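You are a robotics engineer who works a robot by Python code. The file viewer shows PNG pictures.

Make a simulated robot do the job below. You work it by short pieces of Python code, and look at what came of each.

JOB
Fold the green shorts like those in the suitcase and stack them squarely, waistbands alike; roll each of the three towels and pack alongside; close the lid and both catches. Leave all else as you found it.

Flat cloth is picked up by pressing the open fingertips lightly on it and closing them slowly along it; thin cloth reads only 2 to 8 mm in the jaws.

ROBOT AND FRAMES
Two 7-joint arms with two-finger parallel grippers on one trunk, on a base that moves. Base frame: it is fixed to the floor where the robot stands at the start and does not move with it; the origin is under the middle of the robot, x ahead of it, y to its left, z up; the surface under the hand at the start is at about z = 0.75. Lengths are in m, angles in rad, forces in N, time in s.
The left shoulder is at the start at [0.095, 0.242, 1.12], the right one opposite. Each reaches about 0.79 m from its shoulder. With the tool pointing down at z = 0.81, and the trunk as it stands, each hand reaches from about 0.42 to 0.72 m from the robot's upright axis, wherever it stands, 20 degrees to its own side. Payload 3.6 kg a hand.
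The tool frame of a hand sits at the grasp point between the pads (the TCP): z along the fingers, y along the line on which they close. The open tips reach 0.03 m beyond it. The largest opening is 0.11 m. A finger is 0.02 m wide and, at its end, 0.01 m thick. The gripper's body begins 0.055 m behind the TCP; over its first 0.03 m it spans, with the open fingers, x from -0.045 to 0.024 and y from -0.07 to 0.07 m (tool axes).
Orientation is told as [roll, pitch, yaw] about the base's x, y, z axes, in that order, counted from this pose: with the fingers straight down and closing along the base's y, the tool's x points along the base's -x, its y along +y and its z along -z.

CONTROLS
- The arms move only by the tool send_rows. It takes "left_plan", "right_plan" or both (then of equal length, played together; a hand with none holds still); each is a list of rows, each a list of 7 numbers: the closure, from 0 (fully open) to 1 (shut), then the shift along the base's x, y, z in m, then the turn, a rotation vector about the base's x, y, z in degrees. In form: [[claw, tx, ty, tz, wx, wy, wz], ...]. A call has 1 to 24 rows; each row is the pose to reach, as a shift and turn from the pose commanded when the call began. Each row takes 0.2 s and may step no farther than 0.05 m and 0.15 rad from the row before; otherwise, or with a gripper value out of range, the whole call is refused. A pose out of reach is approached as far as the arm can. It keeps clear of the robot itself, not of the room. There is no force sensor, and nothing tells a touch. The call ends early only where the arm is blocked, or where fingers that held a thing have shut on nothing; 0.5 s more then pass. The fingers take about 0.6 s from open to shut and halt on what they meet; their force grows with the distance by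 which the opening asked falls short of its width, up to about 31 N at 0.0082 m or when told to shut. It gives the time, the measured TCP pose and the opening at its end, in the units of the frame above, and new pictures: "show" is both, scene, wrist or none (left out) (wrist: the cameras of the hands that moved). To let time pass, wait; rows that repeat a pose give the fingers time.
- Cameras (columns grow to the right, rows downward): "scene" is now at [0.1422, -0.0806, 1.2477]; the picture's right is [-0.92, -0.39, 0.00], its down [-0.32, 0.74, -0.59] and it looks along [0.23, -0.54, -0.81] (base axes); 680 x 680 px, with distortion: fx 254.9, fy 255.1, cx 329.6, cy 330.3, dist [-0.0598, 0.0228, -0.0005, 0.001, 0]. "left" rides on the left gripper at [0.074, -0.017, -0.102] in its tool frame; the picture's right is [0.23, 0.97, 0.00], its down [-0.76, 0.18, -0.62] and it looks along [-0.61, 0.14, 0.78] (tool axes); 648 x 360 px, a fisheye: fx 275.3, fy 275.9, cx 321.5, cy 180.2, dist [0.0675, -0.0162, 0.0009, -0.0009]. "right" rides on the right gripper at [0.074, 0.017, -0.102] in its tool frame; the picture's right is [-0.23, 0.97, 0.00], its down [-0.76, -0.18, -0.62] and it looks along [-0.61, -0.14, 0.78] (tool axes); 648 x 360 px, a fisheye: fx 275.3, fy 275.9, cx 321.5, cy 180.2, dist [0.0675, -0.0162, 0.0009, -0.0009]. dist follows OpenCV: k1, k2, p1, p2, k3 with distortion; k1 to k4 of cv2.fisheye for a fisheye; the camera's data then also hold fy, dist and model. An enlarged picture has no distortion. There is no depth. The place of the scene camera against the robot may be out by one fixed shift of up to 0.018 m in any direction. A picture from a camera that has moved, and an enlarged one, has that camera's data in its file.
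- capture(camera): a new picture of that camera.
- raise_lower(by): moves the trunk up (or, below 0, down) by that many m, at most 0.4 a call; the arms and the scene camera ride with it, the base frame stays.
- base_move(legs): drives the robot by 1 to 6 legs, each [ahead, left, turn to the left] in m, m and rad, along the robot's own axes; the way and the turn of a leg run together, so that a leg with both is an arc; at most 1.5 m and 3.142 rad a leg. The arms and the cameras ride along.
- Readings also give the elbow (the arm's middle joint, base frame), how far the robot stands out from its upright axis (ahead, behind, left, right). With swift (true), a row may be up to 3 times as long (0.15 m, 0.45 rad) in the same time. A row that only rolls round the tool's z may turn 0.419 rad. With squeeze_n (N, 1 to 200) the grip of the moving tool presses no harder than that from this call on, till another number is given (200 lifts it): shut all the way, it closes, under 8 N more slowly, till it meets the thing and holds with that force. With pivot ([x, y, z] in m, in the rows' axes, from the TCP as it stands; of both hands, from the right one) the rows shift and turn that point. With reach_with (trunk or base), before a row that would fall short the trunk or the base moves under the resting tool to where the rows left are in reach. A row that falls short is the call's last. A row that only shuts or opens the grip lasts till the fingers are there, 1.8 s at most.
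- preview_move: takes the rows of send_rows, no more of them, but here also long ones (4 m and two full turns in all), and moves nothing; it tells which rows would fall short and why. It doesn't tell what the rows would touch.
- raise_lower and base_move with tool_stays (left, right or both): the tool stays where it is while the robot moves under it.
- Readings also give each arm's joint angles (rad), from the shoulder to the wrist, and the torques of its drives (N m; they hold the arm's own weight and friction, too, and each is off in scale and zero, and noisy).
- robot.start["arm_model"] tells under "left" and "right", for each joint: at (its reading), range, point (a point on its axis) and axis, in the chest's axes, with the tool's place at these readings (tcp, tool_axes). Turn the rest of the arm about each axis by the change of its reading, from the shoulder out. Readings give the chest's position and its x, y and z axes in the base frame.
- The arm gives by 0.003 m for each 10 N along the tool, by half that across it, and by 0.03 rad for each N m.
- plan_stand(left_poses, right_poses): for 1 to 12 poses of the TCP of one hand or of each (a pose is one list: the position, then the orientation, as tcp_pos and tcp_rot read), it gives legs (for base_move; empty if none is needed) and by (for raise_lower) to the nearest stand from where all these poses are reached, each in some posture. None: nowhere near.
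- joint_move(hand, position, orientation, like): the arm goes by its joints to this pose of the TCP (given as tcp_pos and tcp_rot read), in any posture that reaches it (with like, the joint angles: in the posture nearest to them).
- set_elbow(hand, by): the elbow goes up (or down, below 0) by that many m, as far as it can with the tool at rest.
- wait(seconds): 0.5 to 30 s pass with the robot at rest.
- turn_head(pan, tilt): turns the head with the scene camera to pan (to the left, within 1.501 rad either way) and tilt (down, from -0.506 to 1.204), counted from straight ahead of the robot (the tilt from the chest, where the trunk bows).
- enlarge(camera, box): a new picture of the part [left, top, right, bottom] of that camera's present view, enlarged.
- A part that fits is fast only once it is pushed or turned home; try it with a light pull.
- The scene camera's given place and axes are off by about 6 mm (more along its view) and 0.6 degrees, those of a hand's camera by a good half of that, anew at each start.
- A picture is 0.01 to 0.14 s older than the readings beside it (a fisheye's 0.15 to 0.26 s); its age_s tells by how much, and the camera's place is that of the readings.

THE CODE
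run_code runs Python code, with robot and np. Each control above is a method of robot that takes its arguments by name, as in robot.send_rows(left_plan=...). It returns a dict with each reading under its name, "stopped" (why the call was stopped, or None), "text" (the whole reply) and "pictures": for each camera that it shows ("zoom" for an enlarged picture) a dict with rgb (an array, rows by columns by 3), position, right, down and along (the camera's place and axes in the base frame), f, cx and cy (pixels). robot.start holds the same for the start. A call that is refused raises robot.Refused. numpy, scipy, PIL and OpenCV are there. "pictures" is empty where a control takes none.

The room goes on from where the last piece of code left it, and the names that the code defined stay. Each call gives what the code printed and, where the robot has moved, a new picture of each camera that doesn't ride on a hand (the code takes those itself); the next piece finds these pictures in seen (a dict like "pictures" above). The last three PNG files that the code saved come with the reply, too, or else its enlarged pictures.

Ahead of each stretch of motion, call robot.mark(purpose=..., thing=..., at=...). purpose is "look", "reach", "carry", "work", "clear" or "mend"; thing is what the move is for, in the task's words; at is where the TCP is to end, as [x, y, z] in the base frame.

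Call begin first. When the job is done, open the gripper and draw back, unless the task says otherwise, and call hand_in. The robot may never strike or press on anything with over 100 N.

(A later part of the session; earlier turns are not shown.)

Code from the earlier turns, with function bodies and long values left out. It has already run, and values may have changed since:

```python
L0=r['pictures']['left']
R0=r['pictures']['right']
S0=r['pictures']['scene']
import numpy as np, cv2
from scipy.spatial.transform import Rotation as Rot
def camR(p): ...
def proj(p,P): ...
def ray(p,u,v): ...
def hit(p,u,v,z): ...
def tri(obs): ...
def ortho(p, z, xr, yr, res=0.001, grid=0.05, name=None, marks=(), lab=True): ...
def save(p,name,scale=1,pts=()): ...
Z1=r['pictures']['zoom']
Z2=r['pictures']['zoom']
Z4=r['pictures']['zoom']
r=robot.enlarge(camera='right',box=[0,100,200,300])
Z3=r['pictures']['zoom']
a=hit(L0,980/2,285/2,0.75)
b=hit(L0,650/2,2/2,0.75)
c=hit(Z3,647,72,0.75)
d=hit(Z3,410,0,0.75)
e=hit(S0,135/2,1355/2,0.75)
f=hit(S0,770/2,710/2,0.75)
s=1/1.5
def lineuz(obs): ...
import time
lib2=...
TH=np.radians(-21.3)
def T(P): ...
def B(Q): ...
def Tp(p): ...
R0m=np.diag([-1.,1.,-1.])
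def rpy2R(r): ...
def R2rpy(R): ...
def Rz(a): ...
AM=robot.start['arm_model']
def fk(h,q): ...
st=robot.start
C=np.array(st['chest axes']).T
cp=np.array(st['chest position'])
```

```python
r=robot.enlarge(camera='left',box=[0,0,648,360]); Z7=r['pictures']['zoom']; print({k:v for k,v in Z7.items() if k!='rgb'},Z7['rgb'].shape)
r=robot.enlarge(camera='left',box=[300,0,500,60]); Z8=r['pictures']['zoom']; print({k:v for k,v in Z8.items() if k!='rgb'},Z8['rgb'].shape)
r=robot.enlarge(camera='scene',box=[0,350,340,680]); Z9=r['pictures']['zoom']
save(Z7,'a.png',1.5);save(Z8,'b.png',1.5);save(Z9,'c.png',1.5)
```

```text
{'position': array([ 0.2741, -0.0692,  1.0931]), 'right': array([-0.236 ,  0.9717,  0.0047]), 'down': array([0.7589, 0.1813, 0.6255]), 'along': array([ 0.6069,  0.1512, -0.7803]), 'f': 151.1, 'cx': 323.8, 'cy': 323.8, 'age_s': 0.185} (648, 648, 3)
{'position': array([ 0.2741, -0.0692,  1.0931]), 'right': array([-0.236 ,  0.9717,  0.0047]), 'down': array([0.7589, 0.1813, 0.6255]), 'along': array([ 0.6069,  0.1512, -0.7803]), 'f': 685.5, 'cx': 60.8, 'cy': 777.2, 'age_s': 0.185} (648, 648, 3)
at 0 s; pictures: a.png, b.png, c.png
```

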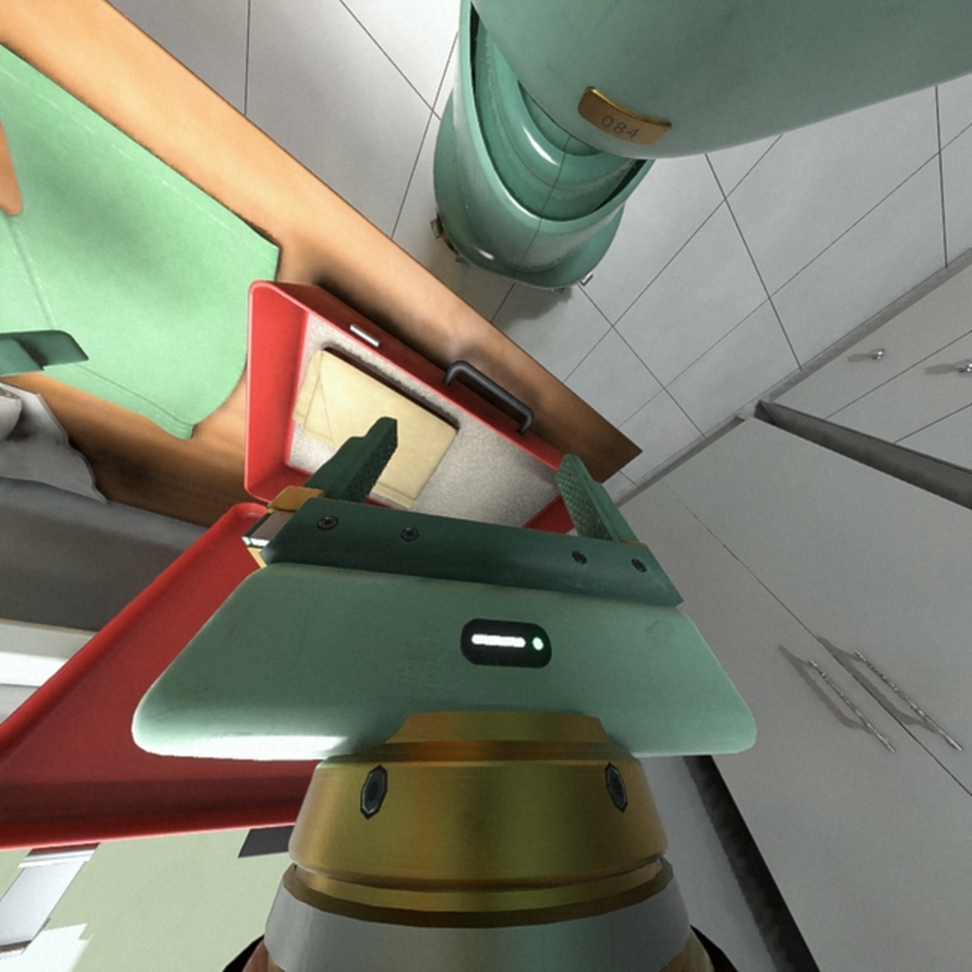

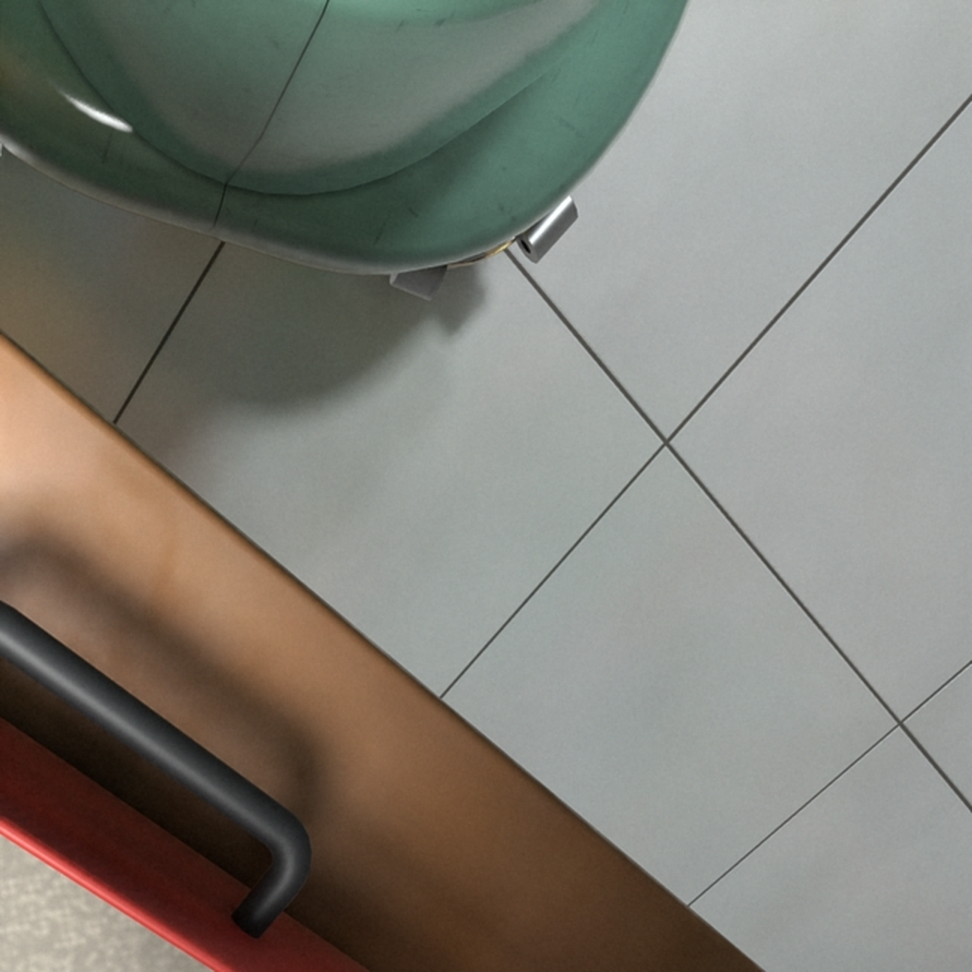

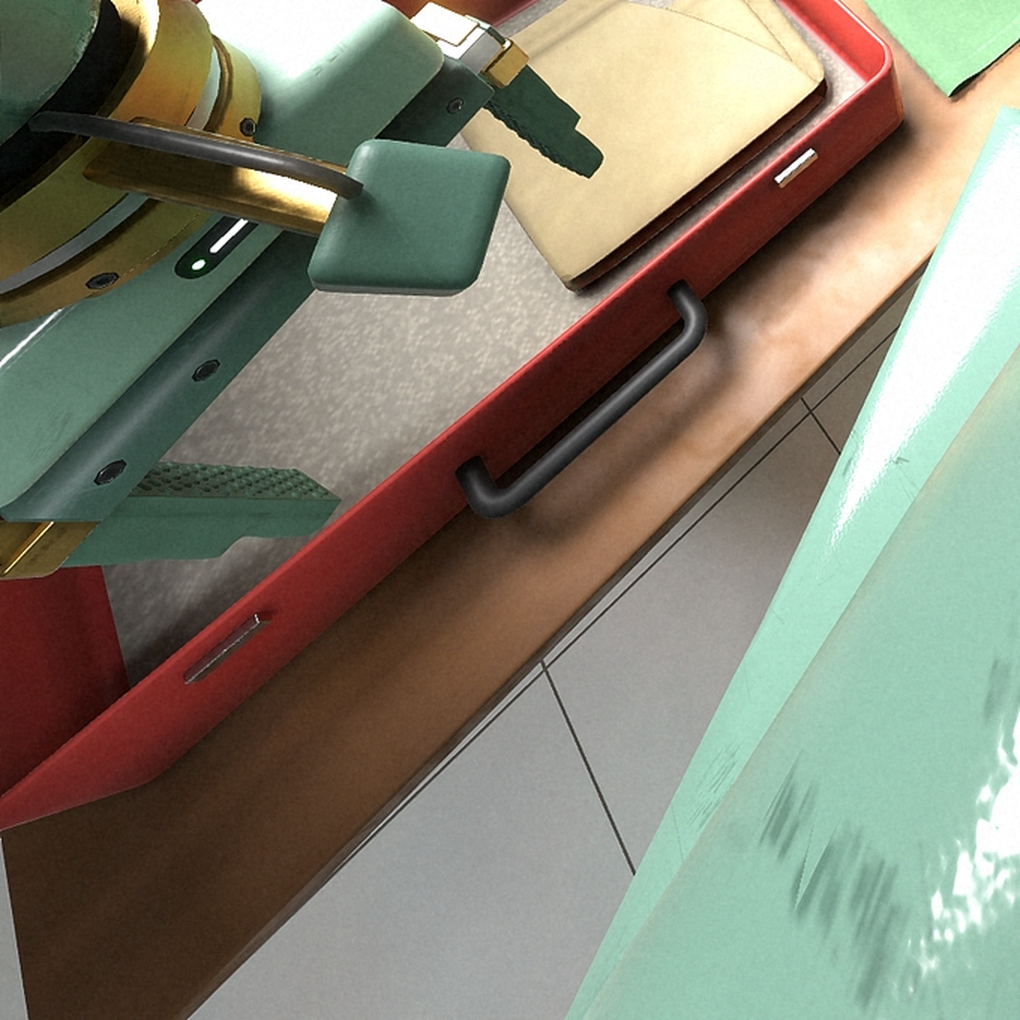

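```python
lib3=r'''
from scipy.optimize import least_squares
def toolR(yaw=0,lean=0,lean_dir=0,tilt=0):
    # table frame. yaw deg about z; lean: body leans by lean deg toward azimuth lean_dir (deg; 0=+u, 90=+v)
    R=Rz(np.radians(yaw))@R0m
    a=np.radians(lean_dir); ax=np.array([-np.sin(a),np.cos(a),0])
    return Rot.from_rotvec(ax*np.radians(lean)).as_matrix()@R
def chest_at(stand,dz=0,pitch=0.211,cx=0.074):
    u,v,hd=stand; Rh=Rz(np.radians(hd))
    return np.array([u,v,1.1244+dz])+Rh@np.array([cx,0,0]), Rh@Rot.from_euler('y',pitch).as_matrix()
def ik(h,P,R,chest,q0,wq=0.002):
    cp,C=chest; p=C.T@(np.asarray(P)-cp); Rl=C.T@R
    rg=np.array(AM[h]['range']); lo=rg[:,0]+0.03; hi=rg[:,1]-0.03
    q=np.clip(np.array(q0,float),lo,hi)
    for it in range(80):
        pp,RR,pts,ax=fk(h,q)
        e=np.r_[p-pp,0.2*Rot.from_matrix(Rl@RR.T).as_rotvec()]
        if np.linalg.norm(e)<2e-4: break
        J=np.vstack([np.cross(ax,pp-pts).T,0.2*ax.T])
        free=np.ones(7,bool)
        for k in range(3):
            Jf=J*free
            dq=Jf.T@np.linalg.solve(Jf@Jf.T+1e-4*np.eye(6),e)
            bad=((q<=lo+1e-6)&(dq<0))|((q>=hi-1e-6)&(dq>0))
            if not bad.any(): break
            free&=~bad
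        m=np.abs(dq).max()
        if m>0.25: dq*=0.25/m
        q=np.clip(q+dq,lo,hi)
    return q,np.linalg.norm(e),(C@pts.T).T+cp
'''
open('lib3.py','w').write(lib3); exec(lib3)
qL=np.array(st['left_joint angles']); qR=np.array(st['right_joint angles'])
def fold_poses():
    Ls=[];Rs=[]
    for a in np.linspace(0,np.pi,5):
        f=a/np.pi
        Ls.append((np.array([0.675,-0.395+0.115*np.cos(a),0.782+0.10*np.sin(a)]),toolR(0,40*f,-90)))
        Rs.append((np.array([0.365,-0.395+0.215*np.cos(a),0.782+0.19*np.sin(a)]),toolR(40-80*f,10+30*f,-130)))
    return Ls,Rs
Ls,Rs=fold_poses()
for stand,dz in [((0,-0.33,-30),0),((0,-0.33,-30),0.08),((0.02,-0.3,-40),0.05),((0.02,-0.38,-20),0.05),((0.03,-0.36,-30),0.08)]:
    print(stand,dz)
    for h,Ps,q in(('left',Ls,qL),('right',Rs,qR)):
        for P,R in Ps:
            q,e,pts=ik(h,P,R,chest_at(stand,dz),q); print('  ',h,np.round(q,2),'%.4f'%e,'elbow',np.round(pts[3],2))
```

```text
(0, -0.33, -30) 0
   left [ 1.74  0.87 -2.01  1.33 -1.85  1.31 -2.54] 0.0002 elbow [ 0.5  -0.08  1.1 ]
   left [ 1.92  0.72 -2.09  1.3  -1.91  1.6  -2.56] 0.0000 elbow [ 0.51 -0.13  1.14]
   left [ 1.92  0.36 -2.16  0.95 -1.9   1.84 -2.69] 0.0001 elbow [ 0.5  -0.24  1.15]
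   left [ 1.71 -0.12 -2.54  0.24 -1.66  1.97 -2.97] 0.0208 elbow [ 0.44 -0.37  1.08]
   left [ 1.66 -0.19 -2.5   0.31 -1.6   1.91 -2.81] 0.0918 elbow [ 0.4  -0.39  1.03]
   right [ 1.12 -0.37 -1.72  1.31  1.52 -1.86  1.34] 0.1594 elbow [ 0.18 -0.55  0.9 ]
   right [ 1.48 -0.37 -1.48  1.61  1.66 -1.77  1.66] 0.0337 elbow [ 0.27 -0.6   1.09]
   right [ 1.57  0.03 -1.33  1.99  1.82 -1.8   1.93] 0.0001 elbow [ 0.24 -0.72  1.06]
   right [ 1.27  0.53 -1.16  2.12  1.69 -1.59  1.74] 0.0000 elbow [ 0.11 -0.83  0.99]
   right [ 0.86  0.66 -1.05  1.9   1.5  -1.19  1.44] 0.0000 elbow [ 0.02 -0.82  0.92]
(0, -0.33, -30) 0.08
   left [ 1.55  0.77 -1.99  1.13 -1.79  1.14 -2.56] 0.0001 elbow [ 0.5  -0.11  1.13]
   left [ 1.75  0.66 -2.1   1.18 -1.88  1.43 -2.51] 0.0000 elbow [ 0.51 -0.15  1.18]
   left [ 1.75  0.3  -2.17  0.82 -1.86  1.69 -2.64] 0.0001 elbow [ 0.5  -0.26  1.18]
   left [ 1.63 -0.1  -2.51  0.32 -1.55  1.78 -2.81] 0.0427 elbow [ 0.42 -0.37  1.1 ]
   left [ 1.54 -0.18 -2.51  0.32 -1.52  1.73 -2.68] 0.1114 elbow [ 0.39 -0.38  1.08]
   right [ 0.71 -0.37 -1.54  1.16  1.06 -1.79  0.96] 0.1246 elbow [ 0.18 -0.55  0.98]
   right [ 1.27 -0.37 -1.6   1.52  1.47 -1.74  1.58] 0.0284 elbow [ 0.21 -0.57  1.01]
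   right [ 1.35  0.06 -1.41  1.97  1.57 -1.75  1.83] 0.0002 elbow [ 0.21 -0.72  1.07]
   right [ 1.1   0.54 -1.22  2.04  1.48 -1.45  1.58] 0.0000 elbow [ 0.09 -0.82  1.03]
   right [ 0.79  0.61 -1.12  1.69  1.43 -0.99  1.22] 0.0000 elbow [ 0.02 -0.8   0.98]
(0.02, -0.3, -40) 0.05
   left [ 1.67  1.08 -2.08  1.48 -1.87  1.13 -2.34] 0.0001 elbow [ 0.54 -0.08  1.14]
   left [ 1.87  0.95 -2.14  1.5  -1.96  1.48 -2.34] 0.0000 elbow [ 0.56 -0.12  1.17]
   left [ 1.89  0.61 -2.18  1.21 -1.92  1.72 -2.42] 0.0000 elbow [ 0.56 -0.23  1.18]
   left [ 1.59  0.02 -2.31  0.19 -1.88  2.02 -2.94] 0.0005 elbow [ 0.47 -0.38  1.09]
   left [ 1.58 -0.02 -2.51  0.39 -1.59  1.81 -2.66] 0.0638 elbow [ 0.44 -0.4   1.06]
   right [ 0.59 -0.37 -1.51  1.27  1.15 -2.16  1.06] 0.1681 elbow [ 0.15 -0.54  0.94]
   right [ 1.22 -0.37 -1.53  1.64  1.52 -1.83  1.51] 0.0457 elbow [ 0.23 -0.61  1.07]
   right [ 1.33 -0.05 -1.32  1.94  1.7  -1.88  1.74] 0.0000 elbow [ 0.18 -0.69  1.04]
   right [ 1.08  0.37 -1.09  1.96  1.64 -1.66  1.49] 0.0000 elbow [ 0.06 -0.77  0.99]
   right [ 0.77  0.42 -0.95  1.63  1.53 -1.32  1.15] 0.0001 elbow [-0.   -0.74  0.93]
(0.02, -0.38, -20) 0.05
   left [ 1.61  0.67 -1.98  1.17 -1.83  1.23 -2.62] 0.0001 elbow [ 0.49 -0.11  1.11]
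   left [ 1.8   0.54 -2.08  1.2  -1.9   1.5  -2.58] 0.0000 elbow [ 0.5  -0.15  1.16]
   left [ 1.81  0.19 -2.16  0.88 -1.89  1.74 -2.68] 0.0001 elbow [ 0.49 -0.26  1.16]
   left [ 1.69 -0.22 -2.5   0.38 -1.59  1.81 -2.82] 0.0368 elbow [ 0.42 -0.38  1.09]
   left [ 1.6  -0.3  -2.5   0.38 -1.59  1.76 -2.7 ] 0.0976 elbow [ 0.4  -0.4   1.07]
   right [ 0.77 -0.37 -1.49  1.19  1.16 -2.    1.3 ] 0.1522 elbow [ 0.26 -0.57  0.97]
   right [ 1.53 -0.37 -1.68  1.62  1.58 -1.58  1.81] 0.0197 elbow [ 0.31 -0.59  1.05]
   right [ 1.65  0.1  -1.57  2.13  1.61 -1.59  2.18] 0.0000 elbow [ 0.32 -0.75  1.13]
   right [ 1.38  0.71 -1.52  2.33  1.34 -1.3   2.01] 0.0000 elbow [ 0.18 -0.89  1.07]
   right [ 1.    0.89 -1.51  2.05  1.04 -0.73  1.78] 0.0000 elbow [ 0.1  -0.9   1.02]
(0.03, -0.36, -30) 0.08
   left [ 1.58  0.9  -2.05  1.35 -1.85  1.08 -2.44] 0.0000 elbow [ 0.53 -0.1   1.14]
   left [ 1.79  0.79 -2.14  1.41 -1.94  1.4  -2.39] 0.0000 elbow [ 0.54 -0.14  1.19]
   left [ 1.82  0.46 -2.18  1.16 -1.92  1.64 -2.45] 0.0000 elbow [ 0.54 -0.24  1.2 ]
   left [ 1.51 -0.13 -2.42  0.12 -1.78  1.93 -2.96] 0.0047 elbow [ 0.47 -0.39  1.11]
   left [ 1.43 -0.22 -2.54  0.12 -1.62  1.85 -2.82] 0.0721 elbow [ 0.45 -0.4   1.1 ]
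   right [ 0.46 -0.37 -1.39  1.23  0.78 -1.96  0.96] 0.1532 elbow [ 0.17 -0.56  0.95]
   right [ 1.14 -0.37 -1.6   1.59  1.42 -1.86  1.69] 0.0537 elbow [ 0.21 -0.58  0.98]
   right [ 1.24 -0.02 -1.39  2.04  1.55 -1.93  1.98] 0.0001 elbow [ 0.24 -0.72  1.04]
   right [ 0.97  0.49 -1.16  2.17  1.41 -1.59  1.71] 0.0000 elbow [ 0.11 -0.83  1.  ]
   right [ 0.64  0.6  -1.03  1.83  1.29 -1.07  1.32] 0.0000 elbow [ 0.02 -0.81  0.96]
at 0 s; pictures: none, as the robot has not moved
```

```python
def pose(P,R): return list(map(float,B(P)))+list(map(float,R2rpy(Rz(TH)@R)))
def stand_of(r):
    x,y,h=robot_xyh
    for a,l,t in r['legs']:
        x+=a*np.cos(h)-l*np.sin(h); y+=a*np.sin(h)+l*np.cos(h); h+=t
    p=T([x,y,0]); return round(p[0],3),round(p[1],3),round(np.degrees(h-TH),1)
robot_xyh=st['robot x, y, heading']
ws=(np.array([0.665,-0.28,0.782]),toolR(0,15,180)); we=(np.array([0.665,-0.51,0.79]),toolR(0,30,-120))
hs=(np.array([0.37,-0.19,0.782]),toolR(40,10,-130)); he=(np.array([0.37,-0.60,0.79]),toolR(-40,25,-130))
for nm,Lp,Rp in (('Lwaist start',[ws],[hs]),('Lwaist end',[we],[he]),('Rwaist start',[hs],[ws]),('Rwaist end',[he],[we]),('Lw all',[ws,we],[hs,he]),('Rw all',[hs,he],[ws,we])):
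    try:
        r=robot.plan_stand(left_poses=[pose(*p) for p in Lp],right_poses=[pose(*p) for p in Rp])
        print(nm,r['text'],stand_of(r) if r.get('legs') is not None else None)
    except Exception as e: print(nm,'ERR',e)
```

```text
Lwaist start legs: [[0.0, -0.45, 0.0]]
by: 0.0 (np.float64(0.166), np.float64(-0.416), np.float64(21.4))
Lwaist end legs: [[0.0, -0.225, 0.0], [0.0, 0.0, -1.571]]
by: -0.1 (np.float64(0.084), np.float64(-0.207), np.float64(-68.6))
Rwaist start legs: [[0.0, -0.15, 0.0]]
by: 0.0 (np.float64(0.056), np.float64(-0.137), np.float64(21.4))
Rwaist end legs: [[-0.3, -0.6, 0.0]]
by: -0.2 (np.float64(-0.059), np.float64(-0.666), np.float64(21.4))
Lw all legs: None
by: None None
Rw all legs: None
by: None None
at 0 s; pictures: scene
```

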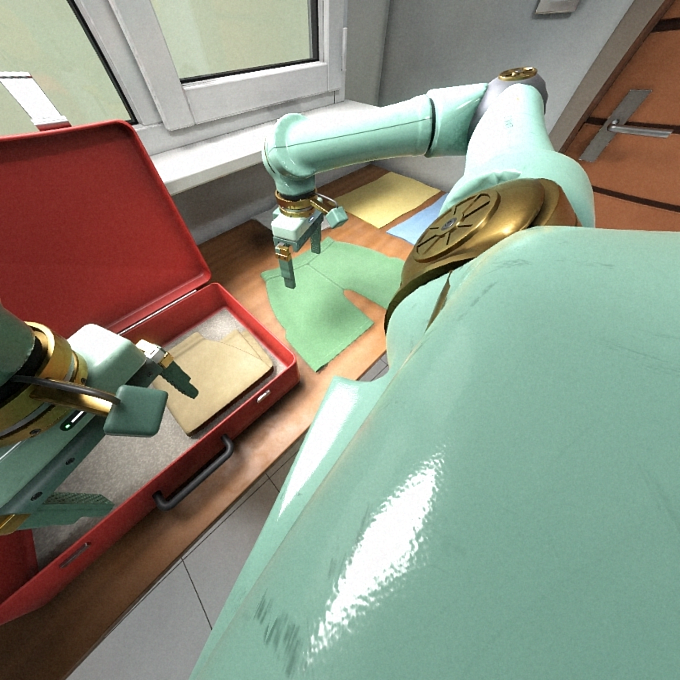

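```python
cur={h:(np.array(st[h+'_tcp_pos']),rpy2R(st[h+'_tcp_rot'])) for h in('left','right')}
def rowto(h,Pb,Rb,claw=0.6):
    p0,R0_=cur[h]; return [claw]+list(map(float,Pb-p0))+list(map(float,np.degrees(Rot.from_matrix(Rb@R0_.T).as_rotvec())))
t0=time.time()
r=robot.preview_move(right_plan=[rowto('right',np.array([0.36,0.0,0.78]),toolR(40,10,-130))]); print(r['text']); print({k:v for k,v in r.items() if k not in('text','pictures')})
r=robot.preview_move(right_plan=[rowto('right',np.array([0.62,0.0,0.78]),toolR(0,0,-130))]); print(r['text'])
r=robot.preview_move(right_plan=[rowto('right',np.array([0.35,-0.25,0.78]),toolR(0,0,-130))]); print(r['text'])
print(time.time()-t0)
```

```text
right hand would fall short: row 1 (row 1: the arm would meet the other arm; short by 0.168 m and 0.262 rad; the last pose is in reach with the trunk moved by 0.05 m; with reach_with the robot looks for a place from which the rows are in reach)
{'stopped': None, 'right hand would fall short': 'row 1 (row 1: the arm would meet the other arm; short by 0.168 m and 0.262 rad; the last pose is in reach with the trunk moved by 0.05 m; with reach_with the robot looks for a place from which the rows are in reach)'}
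right hand would fall short: row 1 (row 1: the arm would meet the other arm; short by 0.02 m and 0.0 rad; the last pose is in reach with the trunk moved by -0.1 m; with reach_with the robot looks for a place from which the rows are in reach)
every row is in reach
0.7968368530273438
at 0 s; pictures: scene
```

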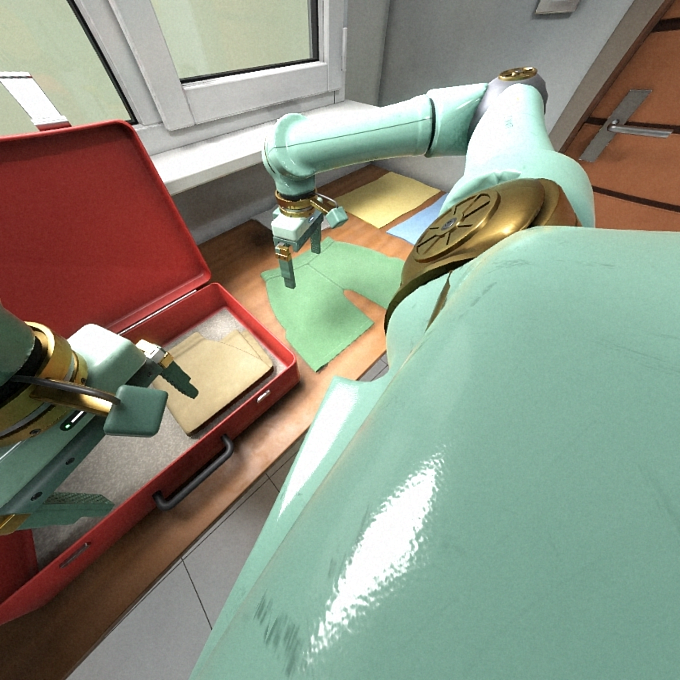

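```python
for nm,(a,b) in dict(chest1=(640,158),chest2=(560,125),chest3=(520,80),waist=(545,195),knee=(540,222),base=(540,286)).items():
    print(nm,[np.round(hit(Z7,a/1.5,b/1.5,z)[:2],3).tolist() for z in (1.0,0.9,0.8,0.75,0.6,0.3,0.1)])
def rel(stand,P,R):
    u,v,hd=stand; Rh=Rz(np.radians(hd)); return Rh.T@(np.asarray(P)-np.array([u,v,0])),Rh.T@R
def test(stand,Lp,Rp,pre=True):
    rows={}
    for h,ps,sg in(('left',Lp,1),('right',Rp,-1)):
        rr=[rowto(h,np.array([0.42,0.2*sg,0.93]),R0m)]
        P,R=rel(stand,*ps[0]); rr.append(rowto(h,P+[0,0,0.1],R))
        for p in ps: rr.append(rowto(h,*rel(stand,*p)))
        rows[h+'_plan']=rr
    try: return robot.preview_move(**rows)['text']
    except Exception as e: return 'ERR '+str(e)
ws=(np.array([0.66,-0.28,0.782]),toolR(0,20,180)); we=(np.array([0.66,-0.51,0.79]),toolR(0,30,-135))
hs=(np.array([0.375,-0.19,0.782]),toolR(40,10,-130)); he=(np.array([0.375,-0.60,0.79]),toolR(-40,20,-130))
import re
def short(t): return 'OK' if t.startswith('every') else ' | '.join(re.findall(r'(left|right) hand',t))+' '+' | '.join(re.findall(r'row \d+: [^;]*;[^;]*',t))
for hd in(-10,-20,-30):
    for v in(-0.1,-0.2,-0.3): print('LW start',hd,v,short(test((0.05,v,hd),[ws],[hs])))
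for hd in(0,-10,-20):
    for v in(-0.35,-0.45,-0.55): print('LW end',hd,v,short(test((0.05,v,hd),[we],[he])))
for hd in(0,10,20):
    for v in(-0.25,-0.35,-0.45): print('RW start',hd,v,short(test((0.05,v,hd),[hs],[ws])))
for hd in(10,20,30):
    for v in(-0.55,-0.65,-0.75): print('RW end',hd,v,short(test((0.05,v,hd),[he],[we])))
```

```text
chest1 [[0.238, -0.039], [0.199, -0.006], [0.161, 0.027], [0.141, 0.043], [0.083, 0.092], [-0.033, 0.191], [-0.11, 0.256]]
chest2 [[0.239, -0.06], [0.2, -0.049], [0.162, -0.039], [0.143, -0.034], [0.086, -0.019], [-0.029, 0.012], [-0.106, 0.032]]
chest3 [[0.236, -0.07], [0.194, -0.072], [0.153, -0.073], [0.132, -0.074], [0.07, -0.076], [-0.055, -0.08], [-0.138, -0.083]]
waist [[0.249, -0.059], [0.222, -0.048], [0.195, -0.037], [0.181, -0.032], [0.141, -0.015], [0.059, 0.018], [0.005, 0.039]]
knee [[0.254, -0.059], [0.231, -0.047], [0.209, -0.036], [0.198, -0.03], [0.165, -0.013], [0.099, 0.022], [0.055, 0.045]]
base [[0.266, -0.054], [0.257, -0.037], [0.248, -0.02], [0.244, -0.011], [0.23, 0.014], [0.204, 0.065], [0.186, 0.098]]
LW start -10 -0.1 OK
LW start -10 -0.2 OK
LW start -10 -0.3 OK
LW start -20 -0.1 OK
LW start -20 -0.2 OK
LW start -20 -0.3 right row 2: the arm would meet the robot's body; short by 0.147 m and 0.367 rad
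LW start -30 -0.1 OK
LW start -30 -0.2 right row 2: the arm would meet the robot's body; short by 0.071 m and 0.227 rad
LW start -30 -0.3 right row 2: the arm would meet the robot's body; short by 0.245 m and 0.593 rad
LW end 0 -0.35 left | right row 2: joint 2 at its end (1 is at the shoulder); short by 0.073 m and 0.087 rad | row 2: joint 4 at its end (1 is at the shoulder); short by 0.039 m and 0.262 rad
LW end 0 -0.45 left | right row 3: joint 2, 5 at its end (1 is at the shoulder); short by 0.031 m and 0.0 rad | row 2: joint 4 at its end (1 is at the shoulder); short by 0.038 m and 0.262 rad
LW end 0 -0.55 right row 2: joint 4, 7 at its end (1 is at the shoulder); short by 0.027 m and 0.105 rad
LW end -10 -0.35 left row 2: joint 2 at its end (1 is at the shoulder); short by 0.015 m and 0.017 rad
LW end -10 -0.45 OK
LW end -10 -0.55 right row 2: joint 7 at its end (1 is at the shoulder); short by 0.01 m and 0.035 rad
LW end -20 -0.35 OK
LW end -20 -0.45 OK
LW end -20 -0.55 OK
RW start 0 -0.25 OK
RW start 0 -0.35 OK
RW start 0 -0.45 left | right row 2: joint 4 at its end (1 is at the shoulder); short by 0.034 m and 0.192 rad | row 2: joint 2 at its end (1 is at the shoulder); short by 0.031 m and 0.017 rad
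RW start 10 -0.25 OK
RW start 10 -0.35 OK
RW start 10 -0.45 OK
RW start 20 -0.25 OK
RW start 20 -0.35 OK
RW start 20 -0.45 OK
RW end 10 -0.55 left row 2: the arm would meet the robot's body; short by 0.073 m and 0.209 rad
RW end 10 -0.65 left row 2: the arm would meet the robot's body; short by 0.018 m and 0.07 rad
RW end 10 -0.75 OK
RW end 20 -0.55 left row 2: the arm would meet the robot's body; short by 0.138 m and 0.401 rad
RW end 20 -0.65 left row 2: the arm would meet the robot's body; short by 0.035 m and 0.14 rad
RW end 20 -0.75 OK
RW end 30 -0.55 left row 2: the arm would meet the robot's body; short by 0.212 m and 0.611 rad
RW end 30 -0.65 left row 2: the arm would meet the robot's body; short by 0.077 m and 0.279 rad
RW end 30 -0.75 OK
at 0 s; pictures: scene
```

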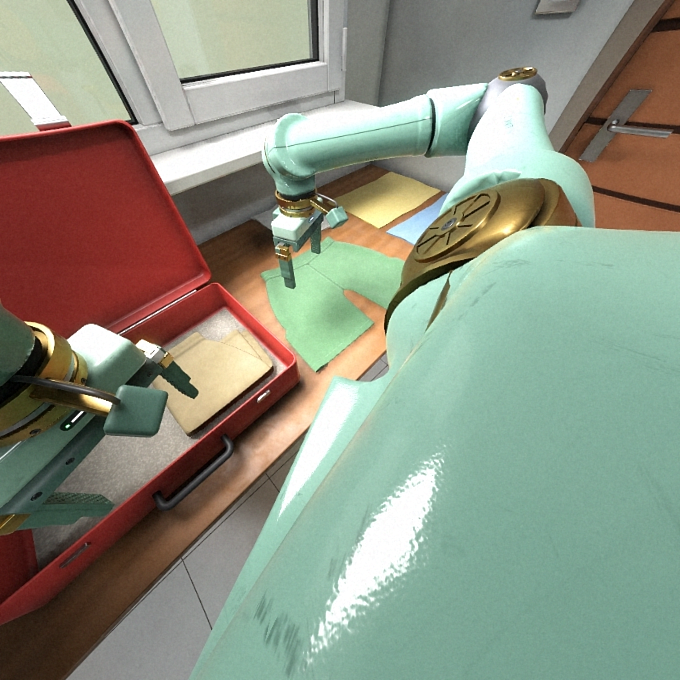

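```python
def leanR(yaw,lu,lv):
    return toolR(yaw,np.hypot(lu,lv),np.degrees(np.arctan2(lv,lu)))
def foldarc(n=7,endlean=15,ul=-22):
    Ls=[];Rs=[]
    for a in np.linspace(0,np.pi,n):
        f=a/np.pi
        Ls.append((np.array([0.66,-0.395+0.115*np.cos(a),0.782+0.10*np.sin(a)]),leanR(0,ul-6*f,-endlean*f)))
        Rs.append((np.array([0.375,-0.395+0.205*np.cos(a),0.782+0.19*np.sin(a)]),leanR(40-70*f,-6,-8-20*f)))
    return Ls,Rs
for el in(15,):
  Ls,Rs=foldarc(endlean=el)
  for u in(0.03,0.06):
    for hd in(-8,-12,-16):
        for v in(-0.27,-0.30,-0.33): print(el,u,hd,v,short(test((u,v,hd),Ls,Rs)))
```

```text
15 0.03 -8 -0.27 left row 7: joint 2 at its end (1 is at the shoulder); short by 0.02 m and 0.017 rad
15 0.03 -8 -0.3 left row 8: joint 2 at its end (1 is at the shoulder); short by 0.047 m and 0.052 rad
15 0.03 -8 -0.33 left row 8: joint 2 at its end (1 is at the shoulder); short by 0.017 m and 0.017 rad
15 0.03 -12 -0.27 left row 8: joint 2 at its end (1 is at the shoulder); short by 0.051 m and 0.052 rad
15 0.03 -12 -0.3 left row 8: joint 2 at its end (1 is at the shoulder); short by 0.02 m and 0.017 rad
15 0.03 -12 -0.33 left row 9: joint 2 at its end (1 is at the shoulder); short by 0.036 m and 0.035 rad
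15 0.03 -16 -0.27 left row 8: joint 2 at its end (1 is at the shoulder); short by 0.025 m and 0.017 rad
15 0.03 -16 -0.3 left row 9: joint 2 at its end (1 is at the shoulder); short by 0.042 m and 0.035 rad
15 0.03 -16 -0.33 right row 2: joint 2 at its end (1 is at the shoulder); short by 0.013 m and 0.035 rad
15 0.06 -8 -0.27 left | right row 7: the arm would meet the other arm; short by 0.017 m and 0.017 rad | row 2: the arm would meet the robot's body; short by 0.059 m and 0.14 rad
15 0.06 -8 -0.3 left | right row 8: the arm would meet the other arm; short by 0.052 m and 0.052 rad | row 2: the arm would meet the robot's body; short by 0.05 m and 0.122 rad
15 0.06 -8 -0.33 left | right row 9: joint 2, 5 at its end (1 is at the shoulder); short by 0.045 m and 0.035 rad | row 5: the arm would meet the robot's body; short by 0.102 m and 0.209 rad
15 0.06 -12 -0.27 left | right row 8: joint 2 at its end (1 is at the shoulder); short by 0.03 m and 0.035 rad | row 2: the arm would meet the robot's body; short by 0.084 m and 0.209 rad
15 0.06 -12 -0.3 left | right row 9: joint 2, 5 at its end (1 is at the shoulder); short by 0.052 m and 0.035 rad | row 2: the arm would meet the robot's body; short by 0.098 m and 0.227 rad
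15 0.06 -12 -0.33 left | right row 9: joint 2, 5 at its end (1 is at the shoulder); short by 0.007 m and 0.0 rad | row 5: the arm would meet the robot's body; short by 0.101 m and 0.209 rad
15 0.06 -16 -0.27 left | right row 8: joint 2 at its end (1 is at the shoulder); short by 0.006 m and 0.0 rad | row 2: the arm would meet the robot's body; short by 0.112 m and 0.279 rad
15 0.06 -16 -0.3 left | right row 9: joint 2 at its end (1 is at the shoulder); short by 0.015 m and 0.017 rad | row 2: the arm would meet the robot's body; short by 0.138 m and 0.332 rad
15 0.06 -16 -0.33 right row 2: the arm would meet the robot's body; short by 0.162 m and 0.349 rad
at 0 s; pictures: scene
```

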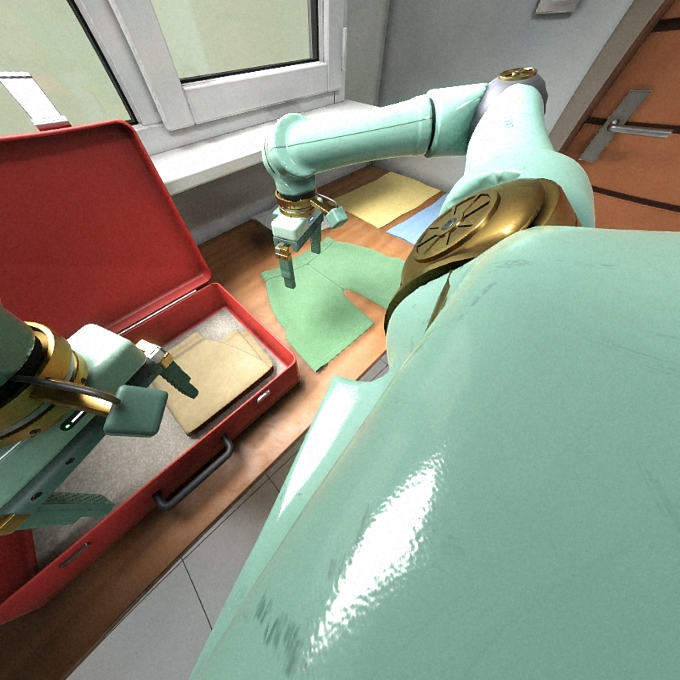

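```python
lib4=r'''
from scipy.spatial.transform import Slerp
import re
class S: pass
def upd(r,sync=()):
    S.r=r
    for h in('left','right'):
        if h+'_tcp_pos' in r:
            S.meas[h]=(T(r[h+'_tcp_pos']),Rz(-TH)@rpy2R(r[h+'_tcp_rot']))
            if h in sync: S.cmd[h]=(S.meas[h][0].copy(),S.meas[h][1].copy())
    if 'robot x, y, heading' in r: S.xyh=r['robot x, y, heading']
    S.log.append({k:v for k,v in r.items() if k not in('pictures','text')})
def stand():
    p=T([S.xyh[0],S.xyh[1],0]); return np.array([p[0],p[1],np.degrees(S.xyh[2]-TH)])
def status(tq=False):
    r=S.r; print('t',r.get('t'),'stopped',r.get('stopped'),'stand',np.round(stand(),3),'chest z',r['chest position'][2])
    for h in('left','right'):
        print(' ',h,'uvz',np.round(S.meas[h][0],4),'err mm',np.round((S.meas[h][0]-S.cmd[h][0])*1e3,1),'rot err',np.round(np.degrees(Rot.from_matrix(S.meas[h][1]@S.cmd[h][1].T).as_rotvec()),1),'open',r[h+'_opening'],'q',r[h+'_joint angles'],'elb',np.round(T(r[h+'_elbow']),2))
        if tq: print('     tq',r[h+'_joint torques'])
def leg_to(u,v,hd):
    s=stand(); th=np.radians(hd-s[2]); d=Rz(-np.radians(s[2]))[:2,:2]@np.array([u-s[0],v-s[1]])
    if abs(th)>1e-4:
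        V=np.array([[np.sin(th),-(1-np.cos(th))],[1-np.cos(th),np.sin(th)]])/th; d=np.linalg.solve(V,d)
    return [float(d[0]),float(d[1]),float(th)]
def drive(u,v,hd,**k):
    r=robot.base_move(legs=[leg_to(u,v,hd)],**k); upd(r,('left','right')); return r
def mark(purpose,thing,P): robot.mark(purpose=purpose,thing=thing,at=[float(x) for x in B(P)])
def claw_of(op): return float(np.clip(1-op/0.11,0,1))
def mkrow(h,P,R,op,base=None):
    p0,R0_=(base or S.cmd)[h]
    return [claw_of(op)]+[float(x) for x in B(np.asarray(P)-p0)]+[float(x) for x in np.degrees(B(Rot.from_matrix(R@R0_.T).as_rotvec()))]
def interp(a,b,f):
    return (a[0]+(np.asarray(b[0])-a[0])*f, Rot.from_rotvec(Rot.from_matrix(b[1]@a[1].T).as_rotvec()*f).as_matrix()@a[1], a[2]+(b[2]-a[2])*f)
def here(h): return (S.cmd[h][0].copy(),S.cmd[h][1].copy(),S.op[h])
def densify(ways,step=0.04,rstep=0.13,start=None,ostep=0.05):
    # ways: {hand:[(P,R,opening),...]} equal lengths; step may be a list per segment
    prev={h:(start[h] if start else here(h)) for h in ways}; out={h:[] for h in ways}
    n=len(next(iter(ways.values())))
    for i in range(n):
        stp=step[i] if hasattr(step,'__len__') else step
        k=1
        for h in ways:
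            a,b=prev[h],ways[h][i]
            k=max(k,int(np.ceil(np.linalg.norm(np.asarray(b[0])-a[0])/stp-1e-6)),int(np.ceil(Rot.from_matrix(b[1]@a[1].T).magnitude()/rstep-1e-6)),int(np.ceil(abs(b[2]-a[2])/ostep-1e-6)))
        for h in ways:
            a,b=prev[h],ways[h][i]
            out[h]+=[interp(a,b,(j+1)/k) for j in range(k)]; prev[h]=(np.asarray(b[0],float),b[1],b[2])
    return out
def preview(ways):
    n=len(next(iter(ways.values()))); idx=list(range(n)) if n<=24 else sorted(set(np.linspace(0,n-1,24).round().astype(int)))
    return robot.preview_move(**{h+'_plan':[mkrow(h,*ways[h][i]) for i in idx] for h in ways})['text']
def play(seq,**k):
    n=len(next(iter(seq.values()))); nc=int(np.ceil(n/24)); cuts=np.linspace(0,n,nc+1).round().astype(int)
    for a,b in zip(cuts[:-1],cuts[1:]):
        r=robot.send_rows(**{h+'_plan':[mkrow(h,*w) for w in seq[h][a:b]] for h in seq},**k)
        bad=r.get('stopped') or 'short' in r['text']
        for h in seq:
            S.cmd[h]=(np.asarray(seq[h][b-1][0],float).copy(),seq[h][b-1][1].copy()); S.op[h]=seq[h][b-1][2]
        upd(r,tuple(seq) if bad else ())
        if bad:
            print('!!',r['text'][:600]); S.bad=True; return r
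    S.bad=False
    return r
def go(ways,step=0.04,rstep=0.13,ostep=0.05,check=True,**k):
    seq=densify(ways,step,rstep,ostep=ostep)
    if check:
        t=preview(seq)
        if not t.startswith('every'): raise RuntimeError('preview: '+t)
    return play(seq,**k)
def cap(c): return Tp(robot.capture(camera=c)['pictures'][c])
def zoom(c,box): return Tp(robot.enlarge(camera=c,box=[int(round(x)) for x in box])['pictures']['zoom'])
def zoomat(c,P,half,pic=None):
    pic=pic or cap(c); u,v=proj(pic,np.asarray(P,float)); H,W=pic['rgb'].shape[:2]
    u=np.clip(u,half,W-half); v=np.clip(v,half,H-half)
    return zoom(c,[u-half,v-half,u+half,v+half])
def leanR(yaw,lu=0,lv=0): return toolR(yaw,np.hypot(lu,lv),np.degrees(np.arctan2(lv,lu)))
def tips(h,which='meas'):
    P,R=getattr(S,which)[h]; o=S.r[h+'_opening']
    return np.array([P+R@np.array([0,s*(o/2+0.005),0.03]) for s in(1,-1)])
'''
open('lib4.py','w').write(lib4); exec(lib4)
S.meas={};S.cmd={};S.log=[];S.op={'left':0.11,'right':0.11}; upd(robot.start,('left','right'))
status()
mark('reach','green shorts',[0.375,-0.19,0.78])
print(leg_to(0.03,-0.27,-13))
r=drive(0.03,-0.27,-13); status()
r=robot.turn_head(pan=-0.05,tilt=0.85); upd(r)
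S1=Tp(r['pictures']['scene']); save(S1,'s.png',1.5)
ortho(S1,0.75,(0.2,1.05),(-1.2,0.45),res=0.00125,grid=0.1,name='o1.png')
```

```text
t 0.0 stopped None stand [ 0.001  0.002 21.415] chest z 1.1244
  left uvz [0.3428 0.0788 0.9915] err mm [0. 0. 0.] rot err [0. 0. 0.] open 0.11 q [2.084, 0.063, -1.625, 1.923, -1.831, 1.735, -1.833] elb [0.28 0.36 1.21]
  right uvz [ 0.5041 -0.2814  0.9121] err mm [0. 0. 0.] rot err [0. 0. 0.] open 0.11 q [0.878, 1.677, -0.784, 2.136, 2.11, -1.726, 1.028] elb [ 0.3  -0.48  1.14]
[0.008666471264737546, -0.27800067564254854, -0.600647933434055]
t 2.5 stopped None stand [  0.025  -0.272 -13.307] chest z 1.1245
  left uvz [ 0.354  -0.402   0.9912] err mm [0. 0. 0.] rot err [0. 0. 0.] open 0.11 q [2.084, 0.061, -1.625, 1.922, -1.831, 1.735, -1.833] elb [ 0.46 -0.14  1.21]
  right uvz [ 0.2826 -0.7901  0.912 ] err mm [0. 0. 0.] rot err [0. 0. 0.] open 0.11 q [0.878, 1.677, -0.784, 2.136, 2.11, -1.726, 1.026] elb [ 0.   -0.83  1.14]
at 4 s; pictures: scene, s.png, o1.png
```

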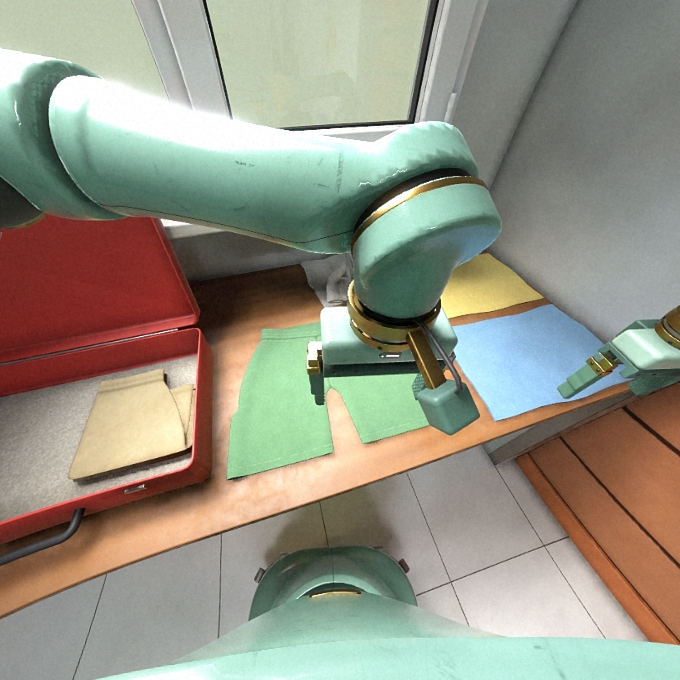

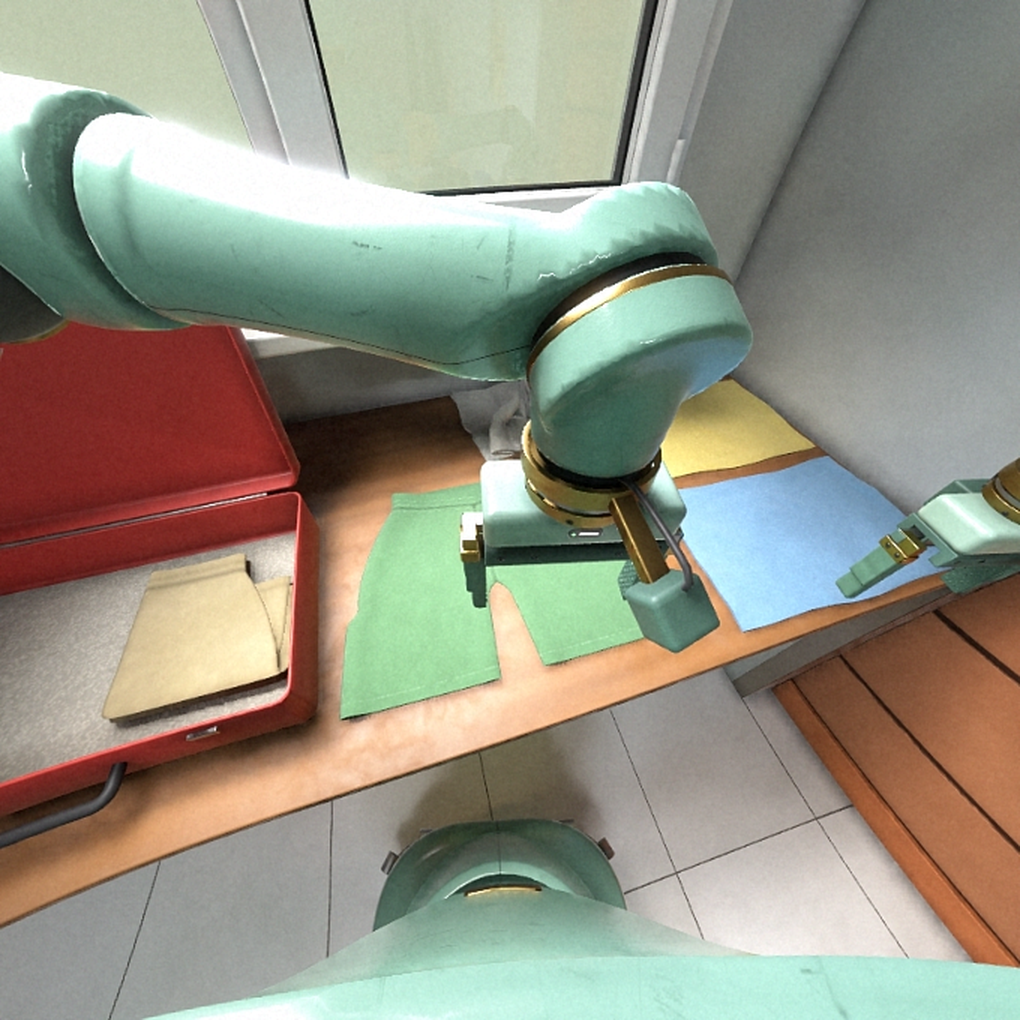

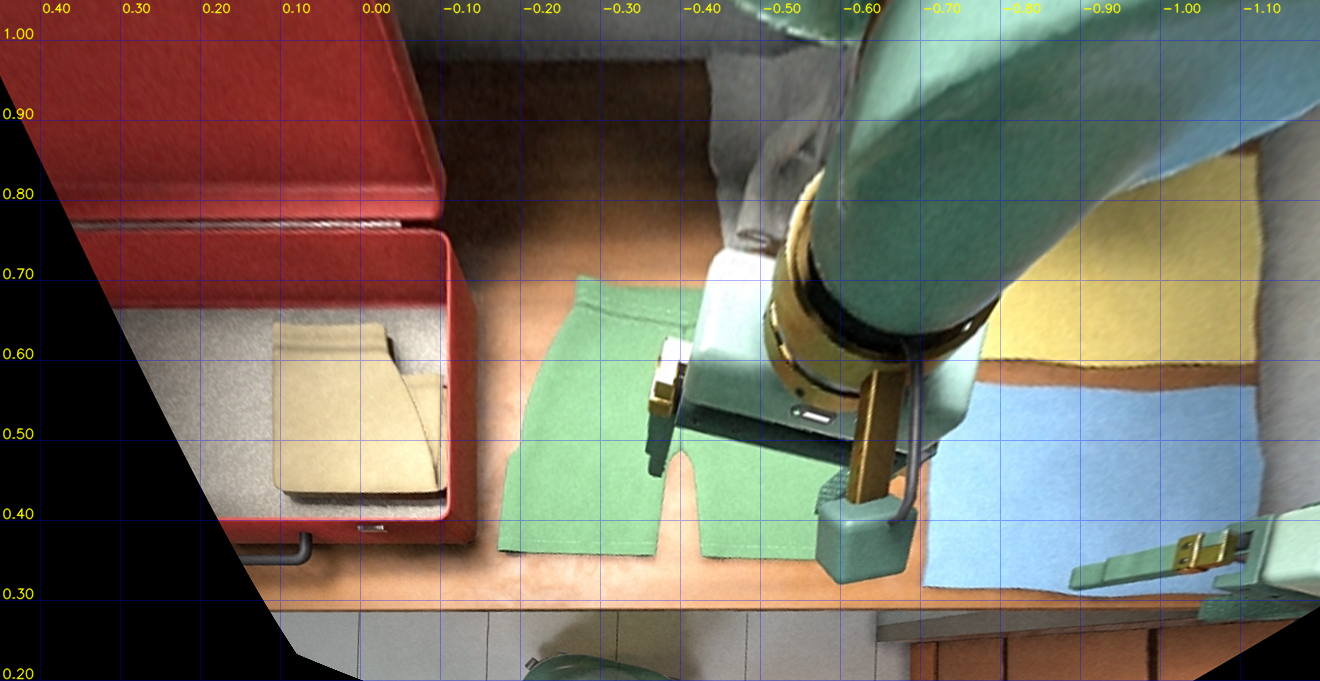

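```python
L1=cap('left'); R1=cap('right'); L1w=zoom('left',[0,0,648,360]); R1w=zoom('right',[0,0,648,360])
save(L1w,'a.png',1.5); save(R1w,'b.png',1.5)
ortho(L1w,0.752,(0.2,1.0),(-0.9,0.3),res=0.001,grid=0.1,name='o2.png')
```

```text
at 4 s; pictures: a.png, b.png, o2.png
```

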